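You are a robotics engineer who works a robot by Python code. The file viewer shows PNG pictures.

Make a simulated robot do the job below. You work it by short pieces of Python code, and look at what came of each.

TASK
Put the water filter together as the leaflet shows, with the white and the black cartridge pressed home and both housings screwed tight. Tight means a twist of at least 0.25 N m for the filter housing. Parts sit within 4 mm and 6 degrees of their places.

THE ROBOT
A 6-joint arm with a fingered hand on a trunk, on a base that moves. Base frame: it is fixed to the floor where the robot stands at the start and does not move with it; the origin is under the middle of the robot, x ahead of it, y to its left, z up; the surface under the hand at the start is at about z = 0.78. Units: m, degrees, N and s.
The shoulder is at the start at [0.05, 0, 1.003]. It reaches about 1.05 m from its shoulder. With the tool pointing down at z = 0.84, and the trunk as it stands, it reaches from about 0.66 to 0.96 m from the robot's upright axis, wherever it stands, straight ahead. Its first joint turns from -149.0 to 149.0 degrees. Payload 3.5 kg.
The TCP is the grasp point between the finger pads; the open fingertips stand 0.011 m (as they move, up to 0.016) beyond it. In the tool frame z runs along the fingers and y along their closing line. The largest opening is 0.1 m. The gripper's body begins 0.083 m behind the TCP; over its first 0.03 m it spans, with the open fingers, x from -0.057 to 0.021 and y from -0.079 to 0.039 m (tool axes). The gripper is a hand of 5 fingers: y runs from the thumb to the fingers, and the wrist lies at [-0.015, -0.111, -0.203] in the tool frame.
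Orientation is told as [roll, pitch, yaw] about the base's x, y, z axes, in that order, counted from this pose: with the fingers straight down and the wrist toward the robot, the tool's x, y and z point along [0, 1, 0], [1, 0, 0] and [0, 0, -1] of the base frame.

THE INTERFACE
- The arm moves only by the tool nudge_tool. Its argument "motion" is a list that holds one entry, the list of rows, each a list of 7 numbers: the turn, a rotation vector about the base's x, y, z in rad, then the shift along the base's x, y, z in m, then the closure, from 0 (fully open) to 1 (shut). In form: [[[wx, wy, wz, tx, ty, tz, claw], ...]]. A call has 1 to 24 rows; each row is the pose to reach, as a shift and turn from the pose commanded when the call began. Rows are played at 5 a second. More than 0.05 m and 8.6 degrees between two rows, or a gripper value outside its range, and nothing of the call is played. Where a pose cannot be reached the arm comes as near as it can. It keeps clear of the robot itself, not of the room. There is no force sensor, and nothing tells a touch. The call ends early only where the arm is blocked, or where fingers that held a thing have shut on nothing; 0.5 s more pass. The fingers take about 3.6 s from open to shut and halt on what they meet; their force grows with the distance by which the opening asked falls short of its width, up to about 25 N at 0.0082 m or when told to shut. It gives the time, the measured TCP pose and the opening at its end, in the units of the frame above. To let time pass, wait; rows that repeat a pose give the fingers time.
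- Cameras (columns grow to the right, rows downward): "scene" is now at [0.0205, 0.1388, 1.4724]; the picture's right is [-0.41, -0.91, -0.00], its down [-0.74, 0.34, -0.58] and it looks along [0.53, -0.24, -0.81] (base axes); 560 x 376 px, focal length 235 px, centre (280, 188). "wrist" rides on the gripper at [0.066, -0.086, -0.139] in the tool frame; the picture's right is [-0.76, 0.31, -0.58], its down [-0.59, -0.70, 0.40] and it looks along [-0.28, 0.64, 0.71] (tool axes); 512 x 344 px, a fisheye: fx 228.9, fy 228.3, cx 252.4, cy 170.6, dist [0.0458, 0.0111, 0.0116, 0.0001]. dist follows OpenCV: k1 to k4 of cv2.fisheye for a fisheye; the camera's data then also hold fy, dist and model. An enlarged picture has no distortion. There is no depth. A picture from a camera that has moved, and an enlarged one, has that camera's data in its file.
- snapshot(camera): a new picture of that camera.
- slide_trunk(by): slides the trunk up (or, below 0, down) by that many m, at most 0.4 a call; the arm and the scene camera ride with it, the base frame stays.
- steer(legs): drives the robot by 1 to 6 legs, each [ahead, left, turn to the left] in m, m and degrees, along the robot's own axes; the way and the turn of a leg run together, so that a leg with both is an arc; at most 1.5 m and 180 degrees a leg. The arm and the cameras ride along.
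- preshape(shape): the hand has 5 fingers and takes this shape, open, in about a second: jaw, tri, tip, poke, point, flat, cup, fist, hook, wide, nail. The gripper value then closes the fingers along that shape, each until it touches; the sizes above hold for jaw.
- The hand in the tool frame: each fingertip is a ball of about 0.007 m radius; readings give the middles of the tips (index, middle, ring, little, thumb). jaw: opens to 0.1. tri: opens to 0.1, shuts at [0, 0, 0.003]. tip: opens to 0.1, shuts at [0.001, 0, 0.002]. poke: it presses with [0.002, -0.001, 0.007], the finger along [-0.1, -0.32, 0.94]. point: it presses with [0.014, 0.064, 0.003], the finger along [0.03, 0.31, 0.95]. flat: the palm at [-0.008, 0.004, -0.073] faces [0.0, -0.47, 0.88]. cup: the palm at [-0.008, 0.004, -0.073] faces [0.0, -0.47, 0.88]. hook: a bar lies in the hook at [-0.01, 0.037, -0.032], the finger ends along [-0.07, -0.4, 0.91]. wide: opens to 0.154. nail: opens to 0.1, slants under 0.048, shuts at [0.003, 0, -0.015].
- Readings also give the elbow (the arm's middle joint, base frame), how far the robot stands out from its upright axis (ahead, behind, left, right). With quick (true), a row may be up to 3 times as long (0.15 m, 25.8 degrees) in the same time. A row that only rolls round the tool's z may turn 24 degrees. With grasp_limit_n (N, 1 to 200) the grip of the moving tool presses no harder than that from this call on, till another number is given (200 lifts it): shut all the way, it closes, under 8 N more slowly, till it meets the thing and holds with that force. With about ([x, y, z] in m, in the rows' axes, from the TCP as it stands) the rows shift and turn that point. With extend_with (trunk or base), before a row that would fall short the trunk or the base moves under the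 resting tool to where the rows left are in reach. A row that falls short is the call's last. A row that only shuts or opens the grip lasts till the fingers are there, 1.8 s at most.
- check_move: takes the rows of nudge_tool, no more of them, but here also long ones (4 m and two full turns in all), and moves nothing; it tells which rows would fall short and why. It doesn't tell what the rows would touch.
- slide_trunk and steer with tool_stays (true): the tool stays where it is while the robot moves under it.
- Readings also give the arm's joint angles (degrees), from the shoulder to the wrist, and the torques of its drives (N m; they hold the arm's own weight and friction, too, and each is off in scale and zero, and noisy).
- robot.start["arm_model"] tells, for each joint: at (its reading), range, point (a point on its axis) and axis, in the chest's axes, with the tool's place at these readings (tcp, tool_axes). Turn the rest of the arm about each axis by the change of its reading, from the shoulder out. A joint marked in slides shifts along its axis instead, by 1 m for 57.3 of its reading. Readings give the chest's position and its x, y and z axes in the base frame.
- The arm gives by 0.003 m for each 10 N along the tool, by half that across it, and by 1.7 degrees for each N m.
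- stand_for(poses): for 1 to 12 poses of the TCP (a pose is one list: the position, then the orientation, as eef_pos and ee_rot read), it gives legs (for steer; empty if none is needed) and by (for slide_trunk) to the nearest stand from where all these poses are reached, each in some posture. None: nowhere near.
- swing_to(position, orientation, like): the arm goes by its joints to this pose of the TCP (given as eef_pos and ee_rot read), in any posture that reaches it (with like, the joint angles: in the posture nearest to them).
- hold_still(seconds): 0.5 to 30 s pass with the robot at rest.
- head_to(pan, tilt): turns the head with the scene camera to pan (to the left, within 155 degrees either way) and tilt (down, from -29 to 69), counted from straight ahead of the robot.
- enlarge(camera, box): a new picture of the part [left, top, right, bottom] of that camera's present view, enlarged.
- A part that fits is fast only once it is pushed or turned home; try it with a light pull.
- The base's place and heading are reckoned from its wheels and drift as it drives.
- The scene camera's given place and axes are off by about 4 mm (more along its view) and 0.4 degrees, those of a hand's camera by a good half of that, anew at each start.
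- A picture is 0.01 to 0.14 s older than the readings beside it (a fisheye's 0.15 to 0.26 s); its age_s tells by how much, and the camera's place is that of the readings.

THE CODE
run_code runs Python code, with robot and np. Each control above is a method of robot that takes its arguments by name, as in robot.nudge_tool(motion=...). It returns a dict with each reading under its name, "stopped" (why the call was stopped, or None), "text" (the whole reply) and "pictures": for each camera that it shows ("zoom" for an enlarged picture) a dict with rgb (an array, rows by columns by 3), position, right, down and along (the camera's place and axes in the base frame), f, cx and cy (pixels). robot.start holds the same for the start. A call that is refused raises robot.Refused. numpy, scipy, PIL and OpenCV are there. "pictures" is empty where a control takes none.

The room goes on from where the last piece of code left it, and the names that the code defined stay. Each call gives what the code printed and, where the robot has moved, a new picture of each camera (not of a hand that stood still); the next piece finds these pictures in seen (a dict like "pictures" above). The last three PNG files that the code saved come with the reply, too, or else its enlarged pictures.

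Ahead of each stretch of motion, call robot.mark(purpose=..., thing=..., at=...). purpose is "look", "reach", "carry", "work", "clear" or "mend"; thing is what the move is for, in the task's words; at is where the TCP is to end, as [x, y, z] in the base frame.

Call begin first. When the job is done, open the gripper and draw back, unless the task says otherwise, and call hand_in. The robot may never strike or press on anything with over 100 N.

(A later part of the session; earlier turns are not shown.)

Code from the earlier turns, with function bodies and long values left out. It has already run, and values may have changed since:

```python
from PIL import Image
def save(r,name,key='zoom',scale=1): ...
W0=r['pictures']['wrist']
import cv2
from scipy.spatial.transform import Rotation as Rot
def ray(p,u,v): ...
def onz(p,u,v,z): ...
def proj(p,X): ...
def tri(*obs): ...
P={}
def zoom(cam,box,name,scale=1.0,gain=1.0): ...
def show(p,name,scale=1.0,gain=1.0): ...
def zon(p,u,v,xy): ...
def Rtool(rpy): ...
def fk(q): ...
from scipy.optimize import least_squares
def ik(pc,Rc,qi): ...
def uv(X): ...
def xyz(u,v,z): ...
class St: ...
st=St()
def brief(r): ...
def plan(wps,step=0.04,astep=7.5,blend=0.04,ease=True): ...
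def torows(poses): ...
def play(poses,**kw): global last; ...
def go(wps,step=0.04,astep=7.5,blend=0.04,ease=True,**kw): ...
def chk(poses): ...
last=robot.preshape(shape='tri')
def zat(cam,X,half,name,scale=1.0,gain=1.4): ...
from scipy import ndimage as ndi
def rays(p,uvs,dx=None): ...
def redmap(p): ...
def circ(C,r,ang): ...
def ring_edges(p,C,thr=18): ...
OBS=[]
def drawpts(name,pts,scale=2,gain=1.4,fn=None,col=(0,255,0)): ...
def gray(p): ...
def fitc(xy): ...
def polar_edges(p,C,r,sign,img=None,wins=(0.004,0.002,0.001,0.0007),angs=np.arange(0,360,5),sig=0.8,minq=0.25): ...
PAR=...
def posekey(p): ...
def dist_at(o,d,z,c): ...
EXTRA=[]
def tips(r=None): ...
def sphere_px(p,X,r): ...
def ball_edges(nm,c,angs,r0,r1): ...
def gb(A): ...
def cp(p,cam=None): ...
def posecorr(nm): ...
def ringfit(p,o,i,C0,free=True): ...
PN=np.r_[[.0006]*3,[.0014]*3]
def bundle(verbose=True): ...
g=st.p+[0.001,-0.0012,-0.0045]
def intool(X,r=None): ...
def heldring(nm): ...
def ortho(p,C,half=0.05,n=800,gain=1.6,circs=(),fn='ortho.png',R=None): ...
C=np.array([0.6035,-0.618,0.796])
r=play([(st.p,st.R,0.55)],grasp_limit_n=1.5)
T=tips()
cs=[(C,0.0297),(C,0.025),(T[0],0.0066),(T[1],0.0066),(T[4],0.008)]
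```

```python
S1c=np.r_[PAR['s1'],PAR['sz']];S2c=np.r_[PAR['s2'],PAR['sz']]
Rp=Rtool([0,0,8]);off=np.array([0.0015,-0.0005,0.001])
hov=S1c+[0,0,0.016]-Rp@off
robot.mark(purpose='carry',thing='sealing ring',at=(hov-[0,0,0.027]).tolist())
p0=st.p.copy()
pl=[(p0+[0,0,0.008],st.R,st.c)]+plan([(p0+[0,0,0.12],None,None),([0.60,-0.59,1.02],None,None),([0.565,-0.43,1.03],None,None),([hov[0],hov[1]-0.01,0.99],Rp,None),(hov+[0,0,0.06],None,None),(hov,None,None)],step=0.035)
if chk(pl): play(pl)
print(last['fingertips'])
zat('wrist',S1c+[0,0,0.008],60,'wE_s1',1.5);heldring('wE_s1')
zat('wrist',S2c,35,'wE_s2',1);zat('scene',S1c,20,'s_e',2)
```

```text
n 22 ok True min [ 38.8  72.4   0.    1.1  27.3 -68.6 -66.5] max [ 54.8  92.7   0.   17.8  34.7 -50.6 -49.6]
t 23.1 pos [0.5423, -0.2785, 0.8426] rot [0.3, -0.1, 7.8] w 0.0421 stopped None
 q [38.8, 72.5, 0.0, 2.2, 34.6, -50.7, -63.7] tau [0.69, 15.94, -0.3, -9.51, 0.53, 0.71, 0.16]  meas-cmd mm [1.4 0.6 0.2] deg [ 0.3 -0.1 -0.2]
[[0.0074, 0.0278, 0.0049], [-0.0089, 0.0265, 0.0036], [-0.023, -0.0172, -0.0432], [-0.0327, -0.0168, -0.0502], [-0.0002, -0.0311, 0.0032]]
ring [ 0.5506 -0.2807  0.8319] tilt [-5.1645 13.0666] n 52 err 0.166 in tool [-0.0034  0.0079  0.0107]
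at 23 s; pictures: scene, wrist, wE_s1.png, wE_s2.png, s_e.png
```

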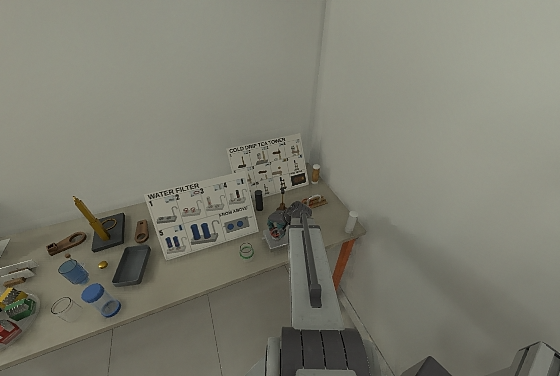

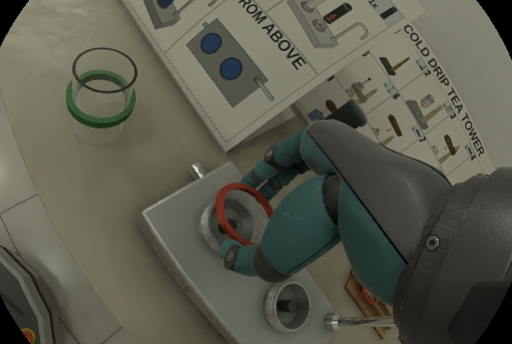

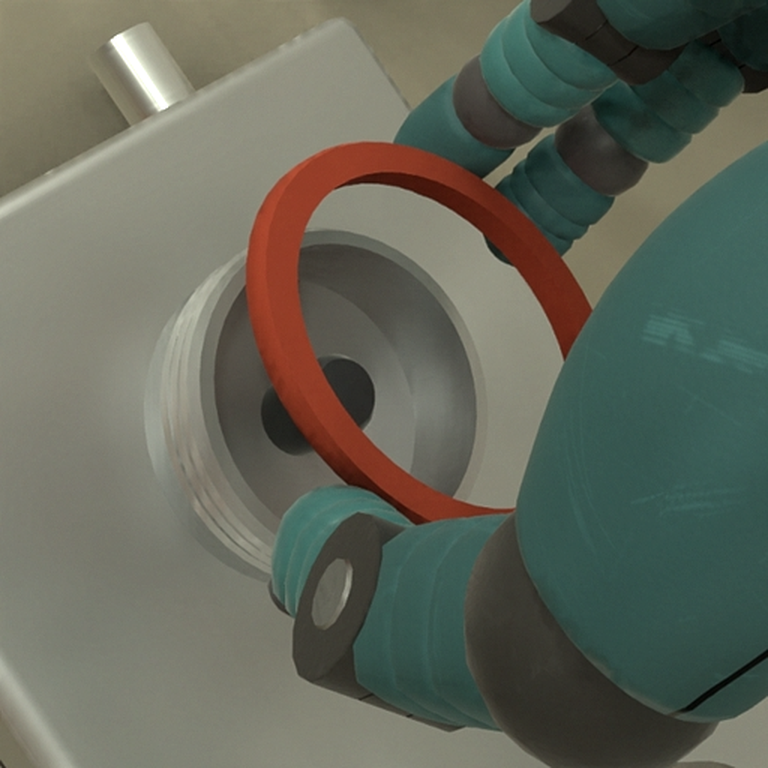

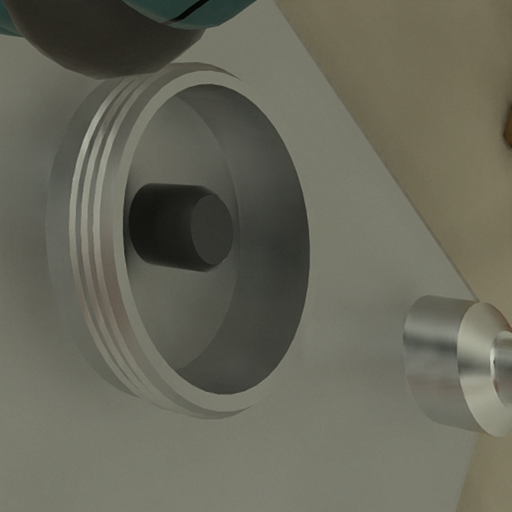

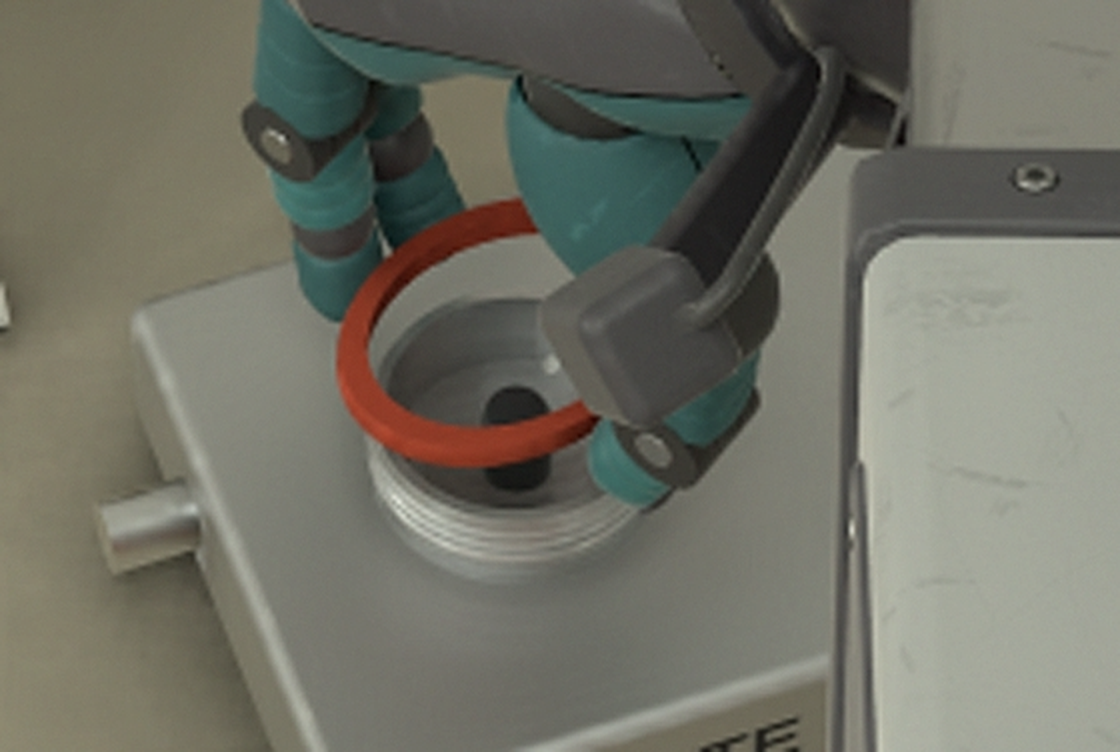

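```python
pts,C,r_=polar_edges(cp('wE_s2'),S2c,0.0212,1,wins=(0.002,0.001,0.0007));print(len(pts),C,r_);OBS.append(('wE_s2','s2','rim',pts));drawpts('wE_s2',pts,1)
def notred(p,pts,rad=5):
    a=np.asarray(p['rgb']).astype(float);bad=(redmap(p)>10)|(((a[...,1]+a[...,2]-2*a[...,0])/(a.sum(2)+10))>0.12)
    bad=ndi.binary_dilation(ndi.binary_opening(bad),iterations=rad);return pts[~bad[pts[:,1].round().astype(int),pts[:,0].round().astype(int)]]
pts,C,r_=polar_edges(cp('wE_s1'),S1c,0.0212,1,wins=(0.002,0.001,0.0007),minq=0.15);pts=notred(P['wE_s1'],pts);print(len(pts),C,r_);OBS.append(('wE_s1','s1','rim',pts));drawpts('wE_s1',pts,2)
bundle()
def ring_contour(p,thr=18):
    a=np.asarray(p['rgb']).astype(float);m=ndi.gaussian_filter(redmap(p),0.6)
    big=cv2.resize(m,None,fx=4,fy=4,interpolation=cv2.INTER_LINEAR)>thr
    cs,_=cv2.findContours(big.astype(np.uint8),cv2.RETR_LIST,cv2.CHAIN_APPROX_NONE)
    return np.concatenate([(c[::24,0]+0.5)/4-0.5 for c in cs if len(c)>300])
def ovalfit(nms,C0,Rt=None):
    Rt=Rtool([0,0,last['ee_rot'][2]]) if Rt is None else Rt
    D=[]
    for nm in nms:
        p=cp(nm);pts=ring_contour(p);D.append((*rays(p,pts),1 if nm[0]=='w' else 0.5))
    ro,ri=PAR['ro'][0],PAR['ri'][0]
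    def f(x):
        R=Rt@Rot.from_rotvec([x[3],x[4],0]).as_matrix();res=[]
        for o,d,w in D:
            oo=R.T@(o-x[:3]);dd=d@R;rs=[]
            for z in(0.002,-0.002):
                X=oo+dd*((z-oo[2])/dd[:,2])[:,None];t=np.arctan2(X[:,1],X[:,0]);rs.append(np.hypot(X[:,0],X[:,1])-x[5]*np.cos(2*t)-x[6]*np.sin(2*t)+(x[5]**2+x[6]**2)/0.027)
            e1=np.minimum(*rs)-ro;e2=np.maximum(*rs)-ri;res.append(np.where(abs(e1)<abs(e2),e1,e2)*1000*w)
        return np.concatenate(res)
    best=None
    for e0 in(0,0.003,0.006):
      for dz in(-0.003,0,0.003):
        s=least_squares(f,np.r_[np.array(C0)+[0,0,dz],0,0,e0,0],loss='cauchy',f_scale=1.0,x_scale=[.001]*3+[.03]*2+[.001]*2);s=least_squares(f,s.x,loss='cauchy',f_scale=0.2,x_scale=[.001]*3+[.03]*2+[.001]*2)
        if best is None or s.cost<best.cost: best=s
    x=best.x;print('oval c',x[:3],'tool',intool(x[:3]),'tilt(tool)',np.degrees(x[3:5]).round(1),'oval mm',(x[5:]*1000).round(2),'med',np.median(abs(best.fun)).round(3));return x
ovalfit(['wE_s1','s_e'],last['eef_pos']);ovalfit(['wE_s1'],last['eef_pos'])
```

```text
66 [ 0.5103 -0.3658  0.8254] 0.02077466955045324
26 [ 0.5393 -0.2762  0.8254] 0.02131203257902723
ring1 [ 0.6225 -0.5476] +- [0.0008 0.0006]
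ring2 [ 0.6026 -0.6175] +- [0.0008 0.0007]
rz [0.7983] +- [0.0012]
ro [0.0297] +- [0.0001]
ri [0.025] +- [0.0001]
rh [0.0039] +- [0.0001]
s1 [ 0.5399 -0.2773] +- [0.0008 0.0005]
s2 [ 0.5119 -0.3685] +- [0.0007 0.0005]
sz [0.8248] +- [0.0012]
sr [0.0212] +- [0.]
cw [-0.0011 -0.0016 -0.0022  0.0005  0.0037 -0.0008] +- [0.0004 0.0004 0.001  0.0017 0.0015 0.0016]
cs [ 0.0036  0.0017 -0.009   0.0058  0.0027 -0.0048] +- [0.0019 0.0019 0.0023 0.0019 0.0019 0.0019]
rb [0.0066 0.0078] +- [0.0003 0.0003]
pose noise [0.0003 0.0003 0.0006 0.0005 0.0005 0.0042] cost 174.68820338998881
oval c [ 0.5504 -0.283   0.8306] tool [-0.0056  0.0074  0.012 ] tilt(tool) [5.1 2.4] oval mm [2.36 0.33] med 0.269
oval c [ 0.5503 -0.2828  0.8308] tool [-0.0054  0.0073  0.0118] tilt(tool) [6.  1.4] oval mm [2.09 0.45] med 0.157
at 23 s; pictures: wE_s2_o.png, wE_s1_o.png
```

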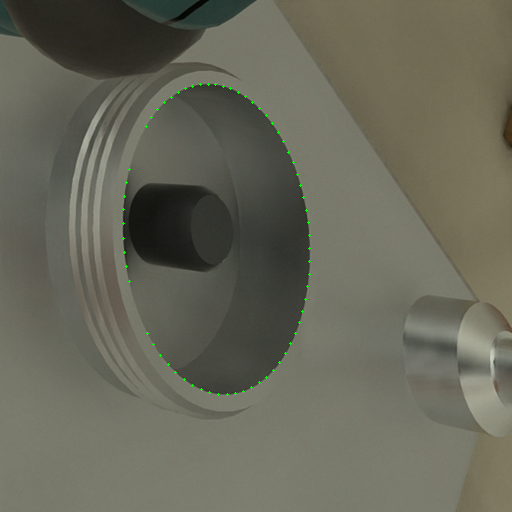

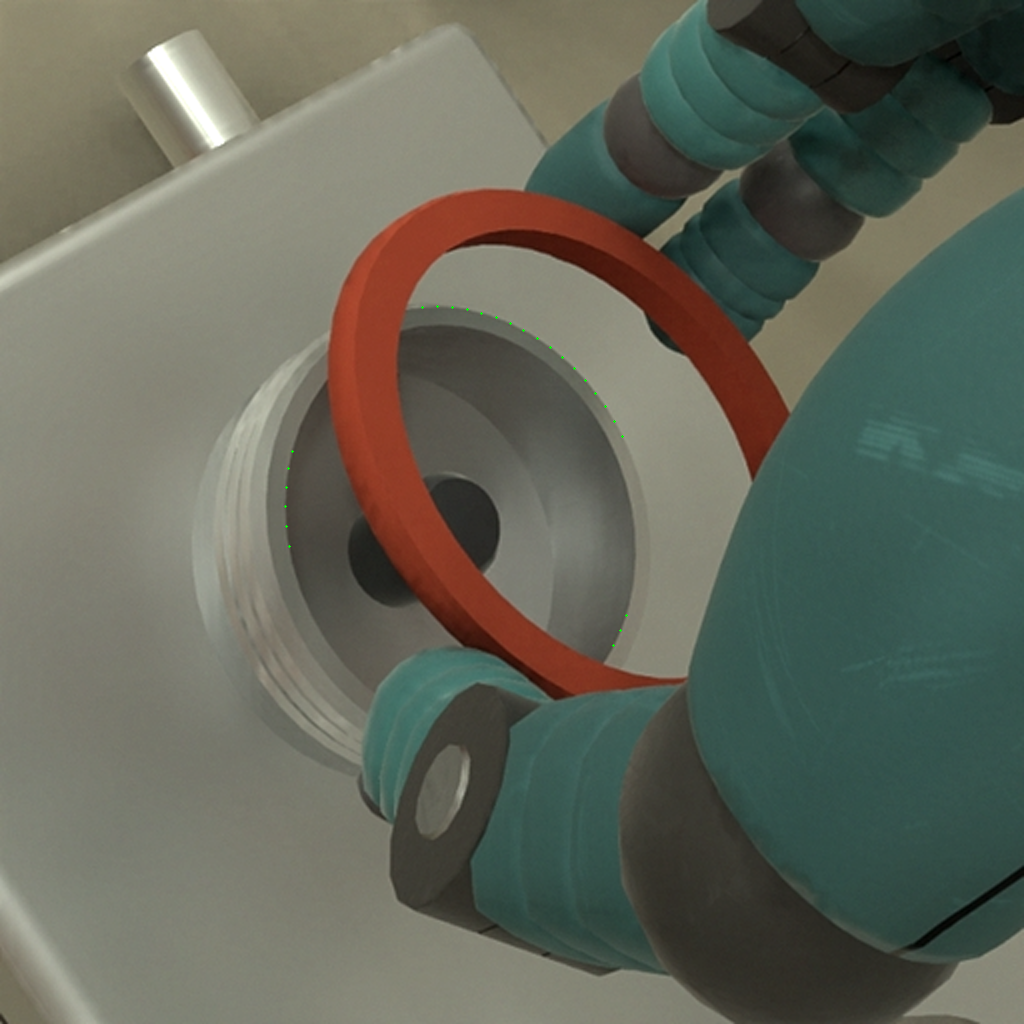

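```python
OBS[:]=[o for o in OBS if o[0]!='wE_s1']
from scipy.optimize import minimize
def find_circle(p,C,r,sign,span=0.004,img=None,angs=np.arange(0,360,5),rs=(0.97,0.985,1,1.015,1.03)):
    m=ndi.gaussian_filter(gray(p) if img is None else img,0.8);a=np.radians(angs);best=(-1e9,)
    for k in rs:
        for dx in np.arange(-span,span+1e-9,0.0004):
            for dy in np.arange(-span,span+1e-9,0.0004):
                c=np.array(C)+[dx,dy,0];px=proj(p,np.r_[circ(c,r*k+0.0005,a),circ(c,r*k-0.0005,a)])
                v=ndi.map_coordinates(m,[px[:,1],px[:,0]],order=1,mode='nearest').reshape(2,-1);d=v[0]-v[1];d=abs(d) if sign==0 else sign*d
                s=np.clip(d,-10,20).mean()
                if s>best[0]: best=(s,c,r*k)
    return polar_edges(p,best[1],best[2],sign,img=img,wins=(0.0007,0.0005),angs=angs,minq=0.15)
pts,C,r_=find_circle(cp('wE_s1'),S1c,0.0212,1);pts=notred(P['wE_s1'],pts);print(len(pts),C,r_);OBS.append(('wE_s1','s1','rim',pts));drawpts('wE_s1',pts,1)
pts,C,r_=find_circle(cp('s_e'),S1c,0.0212,1,span=0.002,rs=(1,));print(len(pts),C,r_)
bundle();print(posecorr('wE_s1'))
S1c=np.r_[PAR['s1'],PAR['sz']];S2c=np.r_[PAR['s2'],PAR['sz']]
T=tips();C=np.array(last['eef_pos']);cs=[(S1c,0.0245),(T[0],0.0066),(T[1],0.0066),(T[4],0.008)]
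a=ortho(cp('wE_s1'),C,circs=cs,n=600);b=ortho(cp('s_e'),C,circs=cs,n=600);Image.fromarray(np.hstack([a,b])).save('ortho.png')
```

```text
47 [ 0.5377 -0.2767  0.8254] 0.020817596041827834
40 [ 0.5391 -0.2769  0.8254] 0.021258767151186256
ring1 [ 0.6228 -0.5481] +- [0.0008 0.0006]
ring2 [ 0.6029 -0.618 ] +- [0.0008 0.0006]
rz [0.7974] +- [0.0012]
ro [0.0297] +- [0.0001]
ri [0.025] +- [0.0001]
rh [0.0039] +- [0.0001]
s1 [ 0.5398 -0.2775] +- [0.0009 0.0006]
s2 [ 0.5119 -0.3688] +- [0.0008 0.0006]
sz [0.8237] +- [0.0012]
sr [0.0212] +- [0.]
cw [-0.0012 -0.0016 -0.0021  0.0008  0.004  -0.0012] +- [0.0004 0.0004 0.001  0.0016 0.0017 0.0017]
cs [ 0.004   0.0034 -0.0093  0.0069  0.0024 -0.0056] +- [0.0021 0.0021 0.0024 0.002  0.002  0.002 ]
rb [0.0066 0.0078] +- [0.0003 0.0003]
pose noise [0.0004 0.0005 0.0009 0.0004 0.0005 0.0006] cost 159.1589680589319
(array([0.08, 0.38, 1.58]), array([-0.021, -0.015, -0.009]))
at 23 s; pictures: wE_s1_o.png, ortho.png
```

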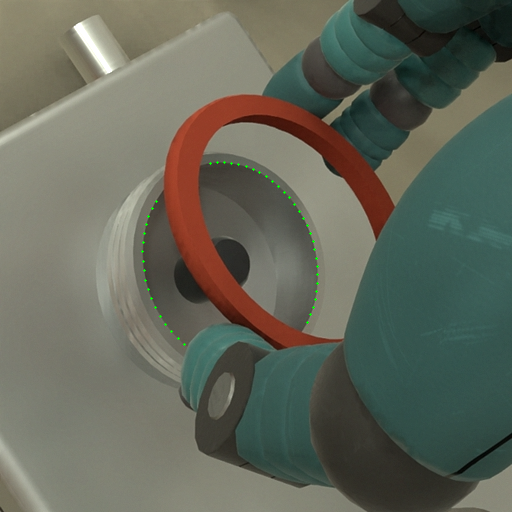

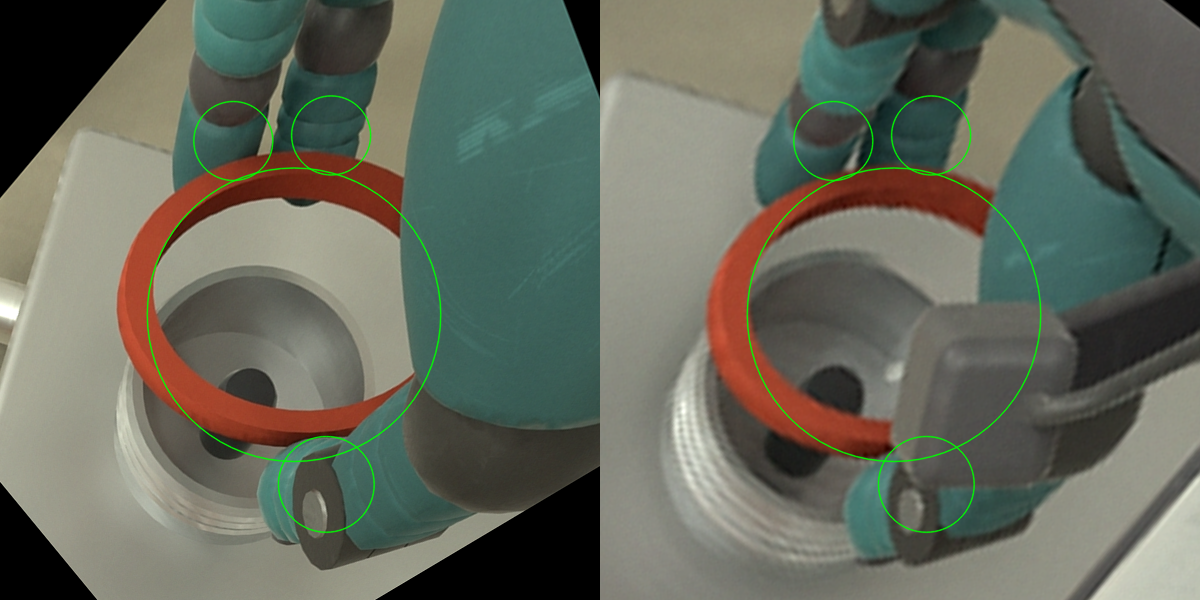

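```python
g=st.p+[-0.0026,0.0006,-0.006]
r=play([(g,st.R,0.50),(g,st.R,0.455)])
print(r['fingertips'])
zat('wrist',S1c+[0,0,0.008],60,'wF_s1',1.5);heldring('wF_s1');zat('wrist',S2c,35,'wF_s2',1);zat('scene',S1c,20,'s_f',2)
ovalfit(['wF_s1'],last['eef_pos'])
pts,C,r_=find_circle(cp('wF_s1'),S1c,0.0212,1);print(len(pts),C,r_)
T=tips();C=np.array(last['eef_pos']);cs=[(S1c,0.0245),(T[0],0.0066),(T[1],0.0066),(T[4],0.008)]
a=ortho(cp('wF_s1'),C,circs=cs,n=600);b=ortho(cp('s_f'),C,circs=cs,n=600);Image.fromarray(np.hstack([a,b])).save('ortho.png');show(P['wF_s1'],'wF_s1',1.5,1.4)
```

```text
t 24.5 pos [0.5398, -0.2768, 0.8353] rot [0.2, -0.1, 7.8] w 0.0556 stopped None
 q [39.0, 71.7, 0.0, 2.2, 35.0, -50.1, -64.5] tau [0.65, 15.05, -0.22, -9.15, 0.61, 0.72, 0.11]  meas-cmd mm [ 1.5  1.7 -1.1] deg [ 0.2 -0.1 -0.2]
[[0.009, 0.0343, 0.004], [-0.0085, 0.0337, 0.0035], [-0.023, -0.0173, -0.0411], [-0.0339, -0.0161, -0.0473], [-0.0001, -0.0355, 0.0026]]
ring [ 0.5424 -0.2772  0.822 ] tilt [-9.7623 11.7057] n 41 err 0.313 in tool [-0.0007  0.0025  0.0133]
oval c [ 0.5395 -0.2773  0.8254] tool [-0.0005 -0.0004  0.0099] tilt(tool) [15.5 -3.2] oval mm [ 0.82 -1.62] med 0.132
46 [ 0.5419 -0.2802  0.8237] 0.02179629535846375
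at 25 s; pictures: scene, wrist, s_f.png, ortho.png, wF_s1.png
```

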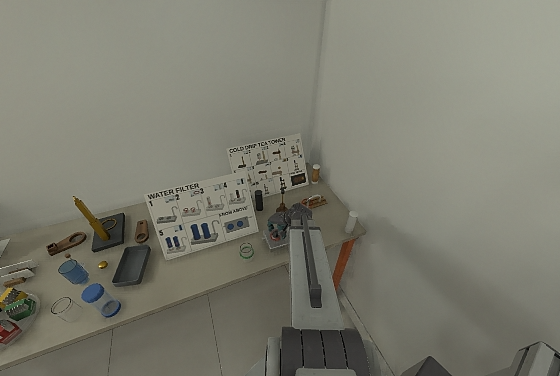

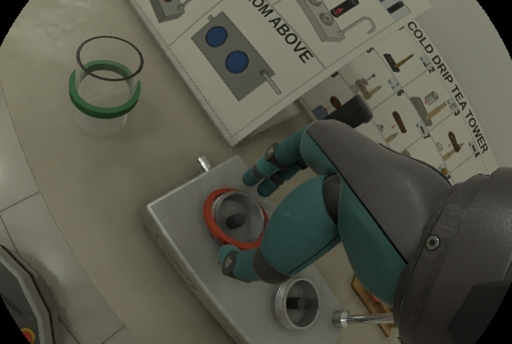

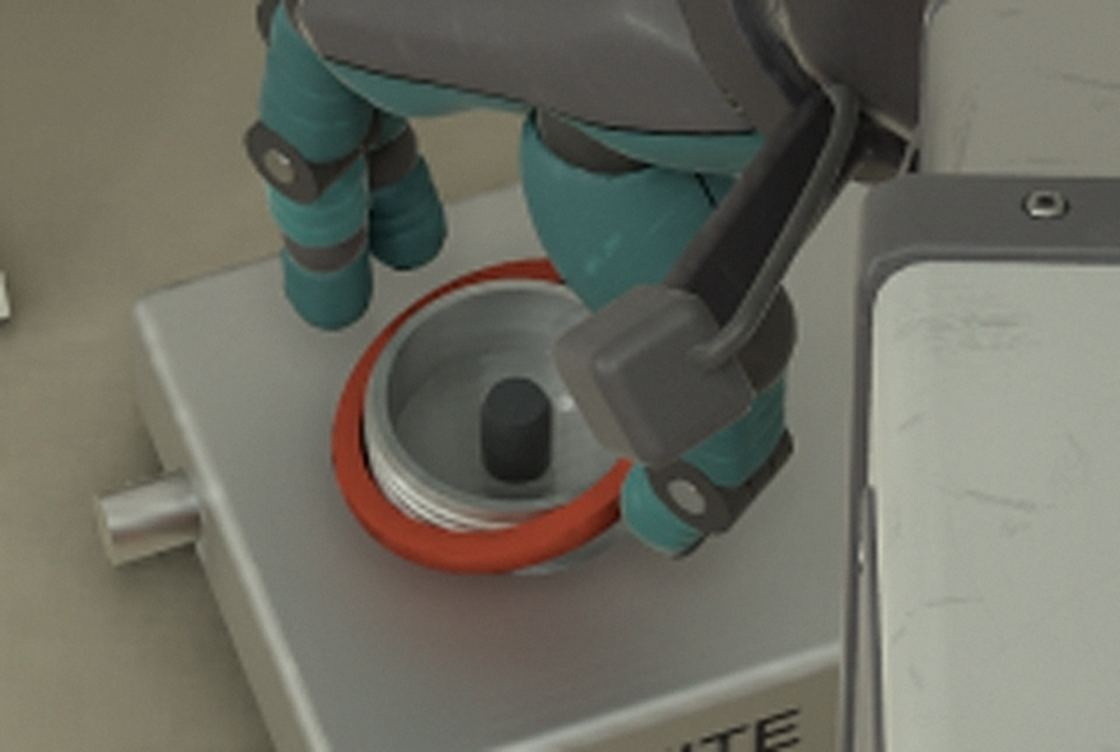

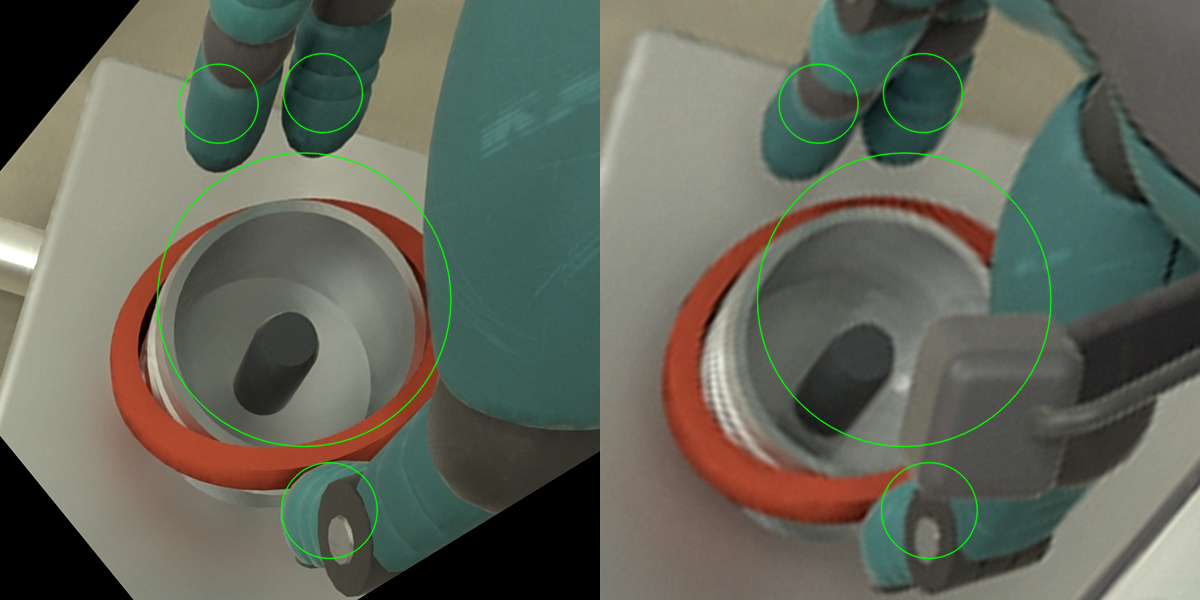

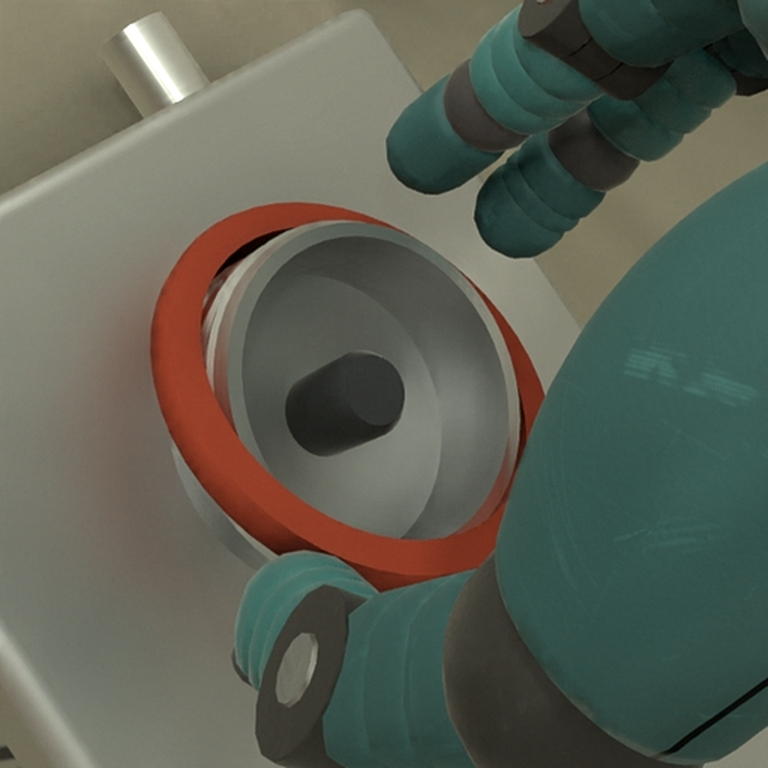

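```python
robot.mark(purpose='clear',thing='sealing ring',at=st.p.tolist())
r=play([(st.p,st.R,0.33)])
print(r['fingertips'])
zat('wrist',S1c+[0,0,0.0],55,'wG_s1',1.5);zat('scene',S1c,20,'s_g',1.5)
```

```text
t 25.3 pos [0.5398, -0.2768, 0.8353] rot [0.2, -0.1, 7.8] w 0.0675 stopped None
 q [39.0, 71.7, 0.0, 2.2, 35.0, -50.1, -64.5] tau [0.9, 15.85, -0.47, -9.28, 0.53, 0.71, 0.18]  meas-cmd mm [ 1.5  1.7 -1.1] deg [ 0.2 -0.1 -0.2]
[[0.0081, 0.0401, 0.0041], [-0.0084, 0.0402, 0.0038], [-0.023, -0.0173, -0.0411], [-0.0339, -0.0161, -0.0473], [-0.0004, -0.0409, 0.0035]]
at 25 s; pictures: scene, wrist, wG_s1.png, s_g.png
```

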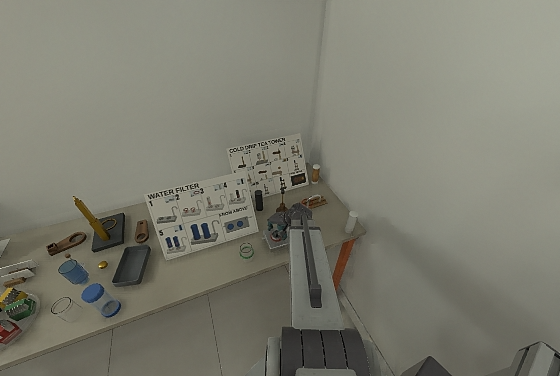

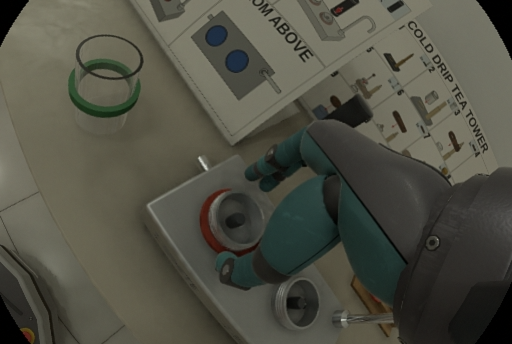

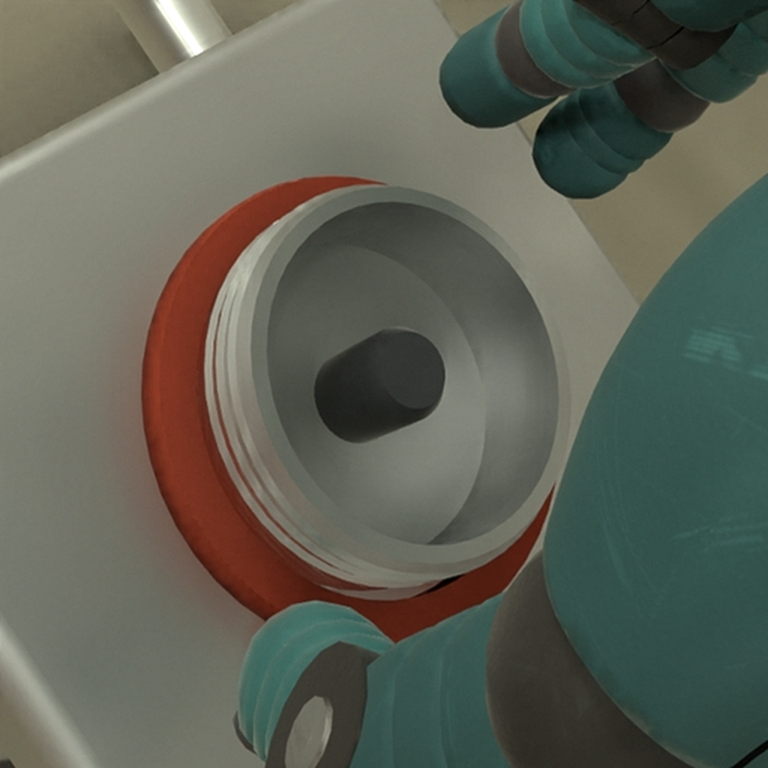

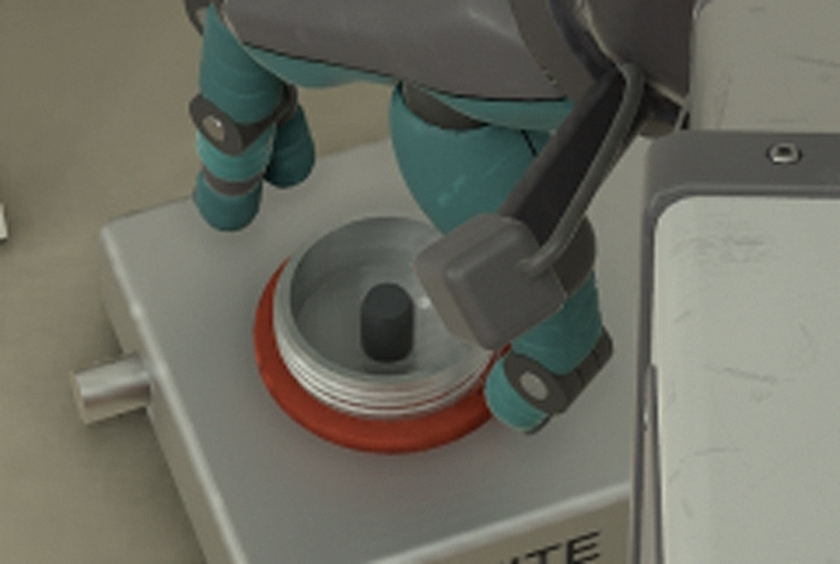

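```python
pts,C,r_=find_circle(cp('wG_s1'),S1c,0.0212,1,span=0.003);pts=notred(P['wG_s1'],pts);print(len(pts),C,r_);OBS.append(('wG_s1','s1','rim',pts))
pts,C,r_=find_circle(cp('wF_s2'),S2c,0.0212,1,span=0.003);print(len(pts),C,r_);OBS.append(('wF_s2','s2','rim',pts))
zat('scene',[0.372,-0.592,0.84],24,'s_white',2)
zat('scene',[0.753,-0.329,0.84],24,'s_black',1)
bundle()
S1c=np.r_[PAR['s1'],PAR['sz']];S2c=np.r_[PAR['s2'],PAR['sz']]
G1=np.r_[PAR['ring1'],0.7985]
robot.mark(purpose='clear',thing='sealing ring',at=[0.54,-0.28,0.92])
db=np.array([0.064,-0.05,0])
pl=plan([(st.p+[0,0,0.05],None,0.3),([0.545,-0.29,0.99],[0,0,-22],0.27),([0.55,-0.37,1.03],[0,0,-55],None),([G1[0]-db[0],G1[1]-db[1],1.03],[0,0,-125],0.25)],astep=8.2)
robot.mark(purpose='reach',thing='sealing ring',at=G1.tolist())
q=ik(G1-np.array(last['chest position'])-db,Rtool([0,0,-174]),[38,76,0,20,-22,-106,142]);print(q.round(1))
for z,y in [(1.0,-150),(0.95,-165),(0.9,-174),(0.86,-174)]: print(z,ik(np.r_[G1[:2],z]-np.array(last['chest position'])-db,Rtool([0,0,y]),q).round(1))
if chk(pl): play(pl)
```

```text
69 [ 0.5425 -0.2799  0.8237] 0.02190481300704112
72 [ 0.5134 -0.3738  0.8237] 0.021804949727878938
ring1 [ 0.6216 -0.5472] +- [0.0008 0.0006]
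ring2 [ 0.6018 -0.6167] +- [0.0008 0.0007]
rz [0.8003] +- [0.0012]
ro [0.0295] +- [0.0001]
ri [0.0249] +- [0.0001]
rh [0.0039] +- [0.0001]
s1 [ 0.5393 -0.2783] +- [0.0008 0.0005]
s2 [ 0.5114 -0.3691] +- [0.0007 0.0005]
sz [0.8269] +- [0.0012]
sr [0.0211] +- [0.]
cw [-0.0009 -0.0015 -0.0022  0.0009  0.0026 -0.0001] +- [0.0004 0.0004 0.001  0.0017 0.0014 0.0014]
cs [ 0.0052  0.0001 -0.0052  0.0052  0.0022 -0.0051] +- [0.002  0.0018 0.0022 0.0019 0.002  0.0018]
rb [0.0066 0.0078] +- [0.0003 0.0003]
pose noise [0.0009 0.0006 0.0012 0.0005 0.0008 0.0006] cost 172.22558859596194
[  37.4   75.6    0.    18.5  -25.  -103.   136.9]
1.0 [  35.7   90.2    0.    14.6  -34.5 -104.5  109.7]
0.95 [  36.6   86.4    0.    16.3  -29.8 -108.8  124.2]
0.9 [  37.4   82.9    0.    17.4  -25.9 -109.5  133.7]
0.86 [  37.4   80.     0.    17.7  -25.5 -106.9  135. ]
n 19 ok False min [ 33.4  74.1   0.   -0.5 -37.  -91.9 -63.1] max [ 39.1  93.4   0.   11.9  33.9 -51.8  88. ]
at 25 s; pictures: s_white.png, s_black.png
```

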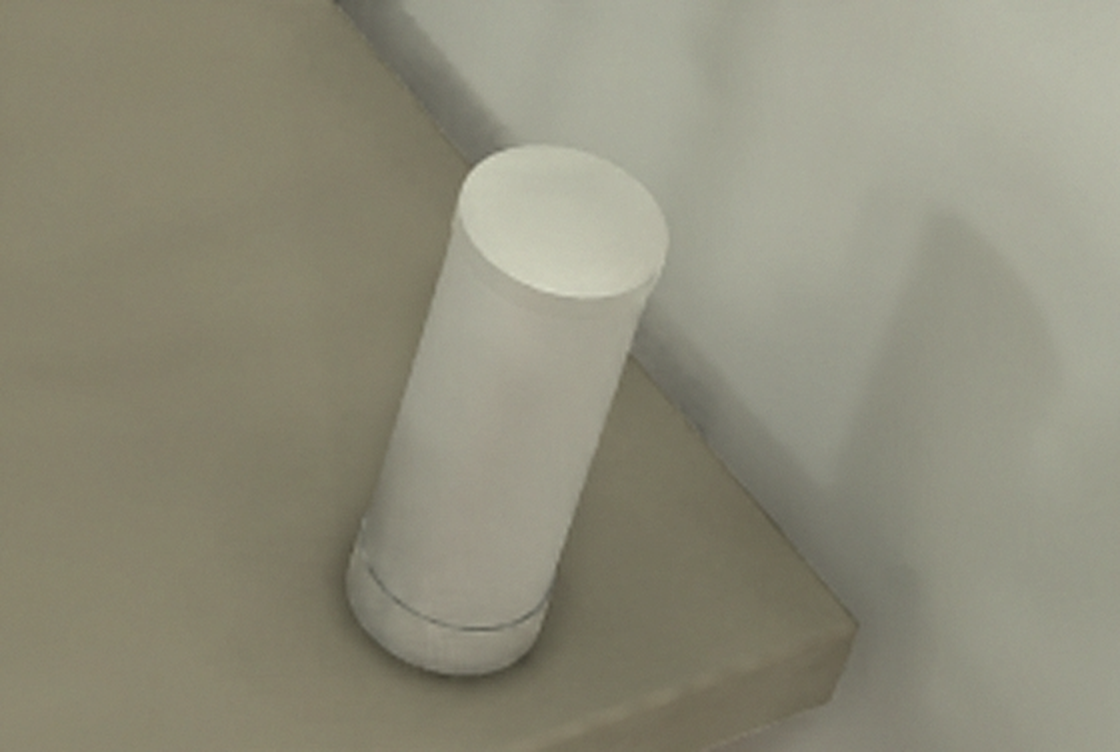

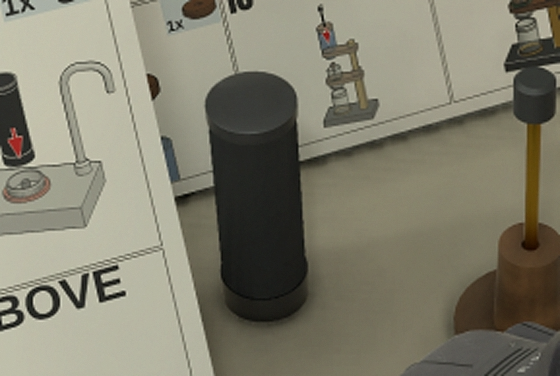

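```python
zat('wrist',S2c,35,'wG_s2',1)
pts,C,r_=find_circle(cp('wG_s2'),S2c,0.0212,1,span=0.003);print(len(pts),C,r_);OBS.append(('wG_s2','s2','rim',pts))
def circle3d(p,pts,C0,r,tilt=False):
    o,d=rays(p,pts)
    def f(x):
        R=Rot.from_rotvec([x[3],x[4],0]).as_matrix() if tilt else np.eye(3)
        return np.r_[(dist_at(R.T@(o-x[:3]),d@R,0,[0,0])-r)*1000,x[3:]*0.01]
    s=least_squares(f,np.r_[C0,0,0]);s=least_squares(f,s.x,loss='cauchy',f_scale=0.1)
    return (s.x[:3],np.degrees(s.x[3:])) if tilt else s.x[:3]
for nm,ob,k,pts in OBS:
    if k=='rim': print(nm,ob,circle3d(cp(nm),pts,np.r_[PAR[ob],PAR['sz']],0.0212),circle3d(cp(nm),pts,np.r_[PAR[ob],PAR['sz']],0.0212,True),P[nm]['position'],P[nm]['age_s'])
Wn=robot.snapshot(camera='wrist')['pictures']['wrist']
for nm,(u,v) in (('wE_s2',(211,231)),('wE_s1',(343/1.5,18/1.5))):
    o,d=ray(P[nm],u,v);fe=dict(Wn);fe.update({k:P[nm][k] for k in('position','right','down','along')});print(nm,proj(fe,o+d*0.2))
```

```text
72 [ 0.5123 -0.3709  0.8269] 0.02146595399304713
s_base s1 [ 0.5409 -0.2793  0.8244] (array([ 0.542 , -0.2801,  0.823 ]), array([-0.1607, -0.19  ])) [0.0202 0.1172 1.4895] 0.046
s_base s2 [ 0.5133 -0.3707  0.824 ] (array([ 0.5134, -0.3708,  0.8239]), array([-0.0038, -0.0367])) [0.0202 0.1172 1.4895] 0.046
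s_base2 s1 [ 0.5412 -0.2796  0.824 ] (array([ 0.5416, -0.2799,  0.8233]), array([-0.0641, -0.1075])) [0.02   0.1171 1.6873] 0.035
s_base2 s2 [ 0.5136 -0.371   0.8234] (array([ 0.5136, -0.371 ,  0.8235]), array([-0.0451,  0.042 ])) [0.02   0.1171 1.6873] 0.035
w_base s1 [ 0.5399 -0.2768  0.8251] (array([ 0.5399, -0.2769,  0.8252]), array([-0.1216, -0.0956])) [ 0.4449 -0.4532  1.2204] 0.207
w_base s2 [ 0.512  -0.368   0.8251] (array([ 0.512 , -0.3679,  0.8247]), array([ 0.1225, -0.4244])) [ 0.4449 -0.4532  1.2204] 0.207
wA_s1 s1 [ 0.5402 -0.2779  0.8251] (array([ 0.5401, -0.2779,  0.8253]), array([-0.1972, -0.1582])) [ 0.4448 -0.4539  1.2201] 0.195
wA_s2 s2 [ 0.512  -0.3694  0.8264] (array([ 0.512 , -0.3694,  0.8263]), array([ 0.1483, -0.0042])) [ 0.4448 -0.4539  1.2201] 0.195
wE_s2 s2 [ 0.5116 -0.3688  0.8222] (array([ 0.5117, -0.3689,  0.8221]), array([-0.0547, -0.1747])) [ 0.4479 -0.2251  0.98  ] 0.185
wE_s1 s1 [ 0.5395 -0.2777  0.8224] (array([ 0.5396, -0.2778,  0.8222]), array([-0.038 , -0.1741])) [ 0.4479 -0.2251  0.98  ] 0.185
wG_s1 s1 [ 0.5393 -0.278   0.8286] (array([ 0.5394, -0.2781,  0.8285]), array([-0.0394, -0.1102])) [ 0.4449 -0.2257  0.975 ] 0.205
wF_s2 s2 [ 0.5115 -0.3697  0.8277] (array([ 0.5115, -0.3698,  0.8276]), array([-0.0439, -0.0787])) [ 0.4449 -0.2257  0.9749] 0.204
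wG_s2 s2 [ 0.5114 -0.369   0.8287] (array([ 0.5115, -0.3692,  0.8286]), array([-0.0561, -0.0816])) [ 0.4449 -0.2257  0.975 ] 0.205
wE_s2 [[291.9369 306.3924]]
wE_s1 [[231.3126 161.7422]]
at 25 s; pictures: wG_s2.png
```

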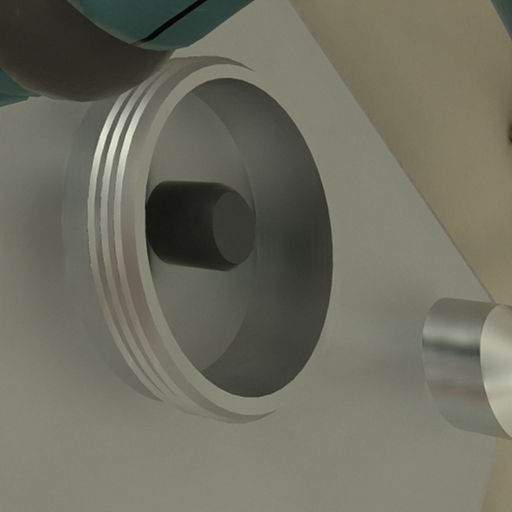

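```python
PN=np.r_[[.0008]*3,[.0014]*3]
STALE={posekey(P[n]) for n in('wB_r','wC_r1','wE_s1','wF_s2')}
def bundle(verbose=True):
    keys={posekey(P[o[0]]):P[o[0]] for o in OBS}
    for k in keys: PAR.setdefault(k,[0]*6)
    names=list(PAR);sz=[len(PAR[n]) for n in names];off=np.r_[0,np.cumsum(sz)]
    def un(x): return {n:x[off[i]:off[i+1]] for i,n in enumerate(names)}
    def f(x):
        A=un(x);res=[A['cw']/np.r_[[.0015,.0015,.003],[.003]*3],A['cs']/np.r_[[.003,.003,.006],[.006]*3]]
        for k in names:
            if isinstance(k,tuple):
                if k in STALE:
                    p=keys[k];w=np.c_[p['right'],p['down'],p['along']]@A[k][:3];res.append(np.r_[(w-[0,0,0.002])/[.001,.001,.003],A[k][3:]/PN[3:]])
                else: res.append(A[k]/PN)
        for nm,ob,kind,pts in OBS:
            p=P[nm];o,d=rays(p,pts,A['c'+nm[0]]+A[posekey(p)])
            if kind in('out','in'):
                a=dist_at(o,d,A['rz'][0],A[ob]);b=dist_at(o,d,A['rz'][0]-A['rh'][0],A[ob])
                e=np.minimum(a,b)-A['ro'][0] if kind=='out' else np.maximum(a,b)-A['ri'][0]
                e=e/0.0005
            elif kind=='rim': e=(dist_at(o,d,A['sz'][0],A[ob])-A['sr'][0])/0.0003
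            elif kind=='pt':
                X=A[ob]-o;e=(X-d[0]*(X@d[0]))/0.0004
            if nm[0]=='s': e=e/2
            res.append(e)
        for g_ in EXTRA: res.append(g_(A))
        return np.concatenate(res)
    x0=np.concatenate([np.array(PAR[n],float) for n in names])
    s=least_squares(f,x0,loss='soft_l1',f_scale=1.5,x_scale=0.001)
    A=un(s.x);sd=un(np.sqrt(np.diag(np.linalg.pinv(s.jac.T@s.jac))))
    for n in names:
        PAR[n]=A[n]
        if not isinstance(n,tuple) and verbose: print(n,A[n].round(5),'+-',sd[n].round(4))
    print('pose noise',np.array([A[k] for k in keys]).std(0).round(5),'cost',s.cost)
bundle()
for n in('w_ring','wA_r','wB_r','wC_r1','wE_s1','wF_s2','wG_s1'): print(n,posecorr(n))
S1c=np.r_[PAR['s1'],PAR['sz']];S2c=np.r_[PAR['s2'],PAR['sz']]
G1=np.r_[PAR['ring1'],0.802]
def settle():
    global last
    last=robot.hold_still(seconds=0.5);brief(last)
pl=plan([(st.p+[0,0,0.05],None,0.3),([0.565,-0.30,0.99],[0,0,-22],0.27),([0.57,-0.38,1.03],[0,0,-55],None),([G1[0]-db[0],G1[1]-db[1],1.03],[0,0,-130],0.25)],astep=8.2)
robot.mark(purpose='reach',thing='second sealing ring',at=G1.tolist())
if chk(pl):
    play(pl)
    last=robot.steer(legs=[[float(db[0]),float(db[1]),0]]);print(last['text'])
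```

```text
ring1 [ 0.6212 -0.5465] +- [0.0008 0.0007]
ring2 [ 0.6015 -0.6158] +- [0.0009 0.0008]
rz [0.8021] +- [0.0014]
ro [0.0294] +- [0.0001]
ri [0.0248] +- [0.0001]
rh [0.0039] +- [0.0001]
s1 [ 0.539  -0.2783] +- [0.0008 0.0005]
s2 [ 0.5113 -0.3689] +- [0.0007 0.0005]
sz [0.8284] +- [0.0013]
sr [0.0211] +- [0.]
cw [-0.0008 -0.0015 -0.0023  0.0013  0.002  -0.0001] +- [0.0004 0.0004 0.001  0.0015 0.0013 0.0015]
cs [ 0.0058 -0.0001 -0.0043  0.0057  0.0016 -0.0052] +- [0.002  0.0018 0.0023 0.0019 0.0019 0.0018]
rb [0.0066 0.0077] +- [0.0003 0.0003]
pose noise [0.0011 0.0009 0.0015 0.0003 0.0003 0.0005] cost 154.58338016379602
w_ring (array([-0.16, -0.37,  0.47]), array([-0.015, -0.018,  0.004]))
wA_r (array([-0.23,  0.55,  0.2 ]), array([ 0.021,  0.008, -0.028]))
wB_r (array([0.34, 0.37, 0.56]), array([-0.032, -0.01 ,  0.036]))
wC_r1 (array([-0.13,  1.7 ,  3.7 ]), array([-0.002, -0.066, -0.035]))
wE_s1 (array([ 0.12, -0.81,  5.28]), array([-0.028,  0.031,  0.01 ]))
wF_s2 (array([ 0.23, -0.  , -0.12]), array([0.006, 0.005, 0.004]))
wG_s1 (array([ 0.33, -0.58, -0.94]), array([ 0.026,  0.022, -0.029]))
n 20 ok True min [ 32.9  74.    0.    0.5 -37.  -94.9 -63.1] max [ 39.1  93.3   0.   12.4  34.  -51.9  92.1]
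t 29.8 pos [0.5574, -0.4966, 1.0305] rot [0.0, 0.0, -130.0] w 0.0737 stopped None
 q [35.3, 92.6, 0.0, 12.5, -37.0, -94.9, 92.1] tau [1.73, 19.97, -0.12, -0.17, -0.79, 0.46, 0.17]  meas-cmd mm [ 0.2 -0.1  0.5] deg [0. 0. 0.]
clock: 31.2
eef_pos: [0.6229, -0.5468, 1.0285]
ee_rot: [0.0, 0.1, -130.0]
gripper_width: 0.0737
shape: tri
fingertips: [[0.0091, 0.0438, 0.0035], [-0.0083, 0.0438, 0.0041], [-0.023, -0.0173, -0.0411], [-0.0339, -0.0161, -0.0473], [0.0002, -0.0448, 0.0037]]
joint angles: [35.3, 92.6, 0.0, 12.5, -36.9, -94.9, 92.1]
joint torques: [0.42, 20.66, 0.1, 0.11, -0.88, 0.3, 0.16]
elbow: [0.6028, -0.3928, 1.2305]
trunk travel left (down, up): [-0.696, 0.014]
robot x, y, heading: [0.0608, -0.0498, -0.0]
stands out: [0.694, 0.347, 0.317, 0.551]
chest position: [0.064, -0.0509, 1.2008]
chest axes: [[1.0, 0.0014, 0.0004], [-0.0014, 1.0, 0.0005], [-0.0004, -0.0005, 1.0]]
head pan, tilt: [-37.9, 42.0]
at 31 s; pictures: scene, wrist
```

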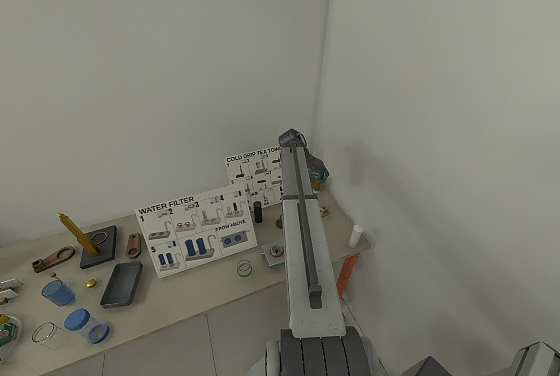

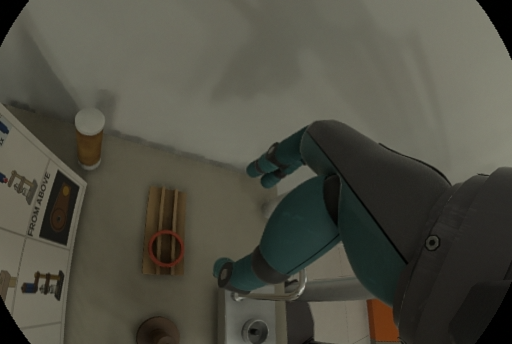

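```python
st.p=st.p+[0.0645,-0.0498,-0.0003];st.R=Rtool([0,0.05,-130])
Rg=Rtool([0,0,-174])
pl=plan([(np.r_[G1[:2],0.90],Rg,None),(np.r_[G1[:2],0.835],Rg,0.27)],step=0.03)
if chk(pl): play(pl);settle()
zat('wrist',G1,55,'wH_r',1.5)
def measring(nm,C):
    p=cp(nm);o,i=ring_edges(p,C);c,t,e=ringfit(p,o,i,C,False);o,i=ring_edges(p,c);c,t,e=ringfit(p,o,i,c,False);print('ring',c,'n',len(o),'err',round(e,3),'free',ringfit(p,o,i,c)[:2]);return c
c=measring('wH_r',G1-[0,0,0.002])
# tool pose that goes with a wrist picture's own camera pose
CT=np.array([0.066,-0.086,-0.139]);CR=np.c_[[-0.76,0.31,-0.58],[-0.59,-0.70,0.40],[-0.28,0.64,0.71]]
CAL=[]
def logcal(p,r): 
    R=Rtool(r['ee_rot']);CAL.append((R.T@(np.array(p['position'])-r['eef_pos']),R.T@np.c_[p['right'],p['down'],p['along']]))
for p,pos,rot in [(W0,[0.531,-0.5187,1.0835],[.1,-.1,0]),(P['w_ring'],[0.5312,-0.5188,1.0834],[.2,-.1,0]),(P['wA_r'],[0.5304,-0.5196,1.0814],[.2,-.1,0]),(P['wB_r'],[0.6103,-0.6172,0.9017],[-.2,0,-3.1]),(P['wC_r1'],[0.602,-0.6167,0.8025],[-.1,0,-3.1]),(P['wD_r2'],[0.6047,-0.6183,0.7976],[-.2,0,-3.1]),(P['wE_s1'],[0.5423,-0.2785,0.8426],[.3,-.1,7.8]),(P['wG_s1'],[0.5398,-0.2768,0.8353],[.2,-.1,7.8])]: logcal(p,dict(eef_pos=np.array(pos),ee_rot=rot))
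logcal(P['wH_r'],last)
for t,R in CAL: print(t)
```

```text
n 10 ok True min [  35.4   78.1    0.    12.7  -36.7 -109.3   95.7] max [ 37.4  91.7   0.   17.8 -25.3 -96.4 135.9]
t 33.7 pos [0.622, -0.5465, 0.8343] rot [0.1, 0.2, -173.6] w 0.0712 stopped None
 q [37.3, 78.1, 0.0, 18.0, -25.4, -105.2, 135.8] tau [1.28, 22.74, 0.01, -6.71, -0.52, -0.2, 0.09]  meas-cmd mm [ 0.8 -0.  -0.7] deg [-0.1 -0.2  0.4]
t 34.2 pos [0.622, -0.5465, 0.8345] rot [0.1, 0.2, -173.6] w 0.0712 stopped None
 q [37.3, 78.1, 0.0, 18.0, -25.4, -105.2, 135.7] tau [1.27, 22.42, 0.12, -6.31, -0.6, -0.2, 0.16]  meas-cmd mm [ 0.8 -0.  -0.5] deg [-0.1 -0.2  0.4]
ring [ 0.6214 -0.5479  0.7989] n 72 err 0.058 free (array([ 0.6216, -0.5481,  0.7994]), array([-0.1797, -0.4425]))
[ 0.0658 -0.086  -0.137 ]
[ 0.0661 -0.0861 -0.1369]
[ 0.0662 -0.0854 -0.1386]
[ 0.0646 -0.0863 -0.1379]
[ 0.0658 -0.085  -0.1362]
[ 0.0677 -0.0868 -0.1373]
[ 0.0664 -0.086  -0.1372]
[ 0.064  -0.0868 -0.1396]
[ 0.0667 -0.0871 -0.1368]
at 34 s; pictures: scene, wrist, wH_r.png
```

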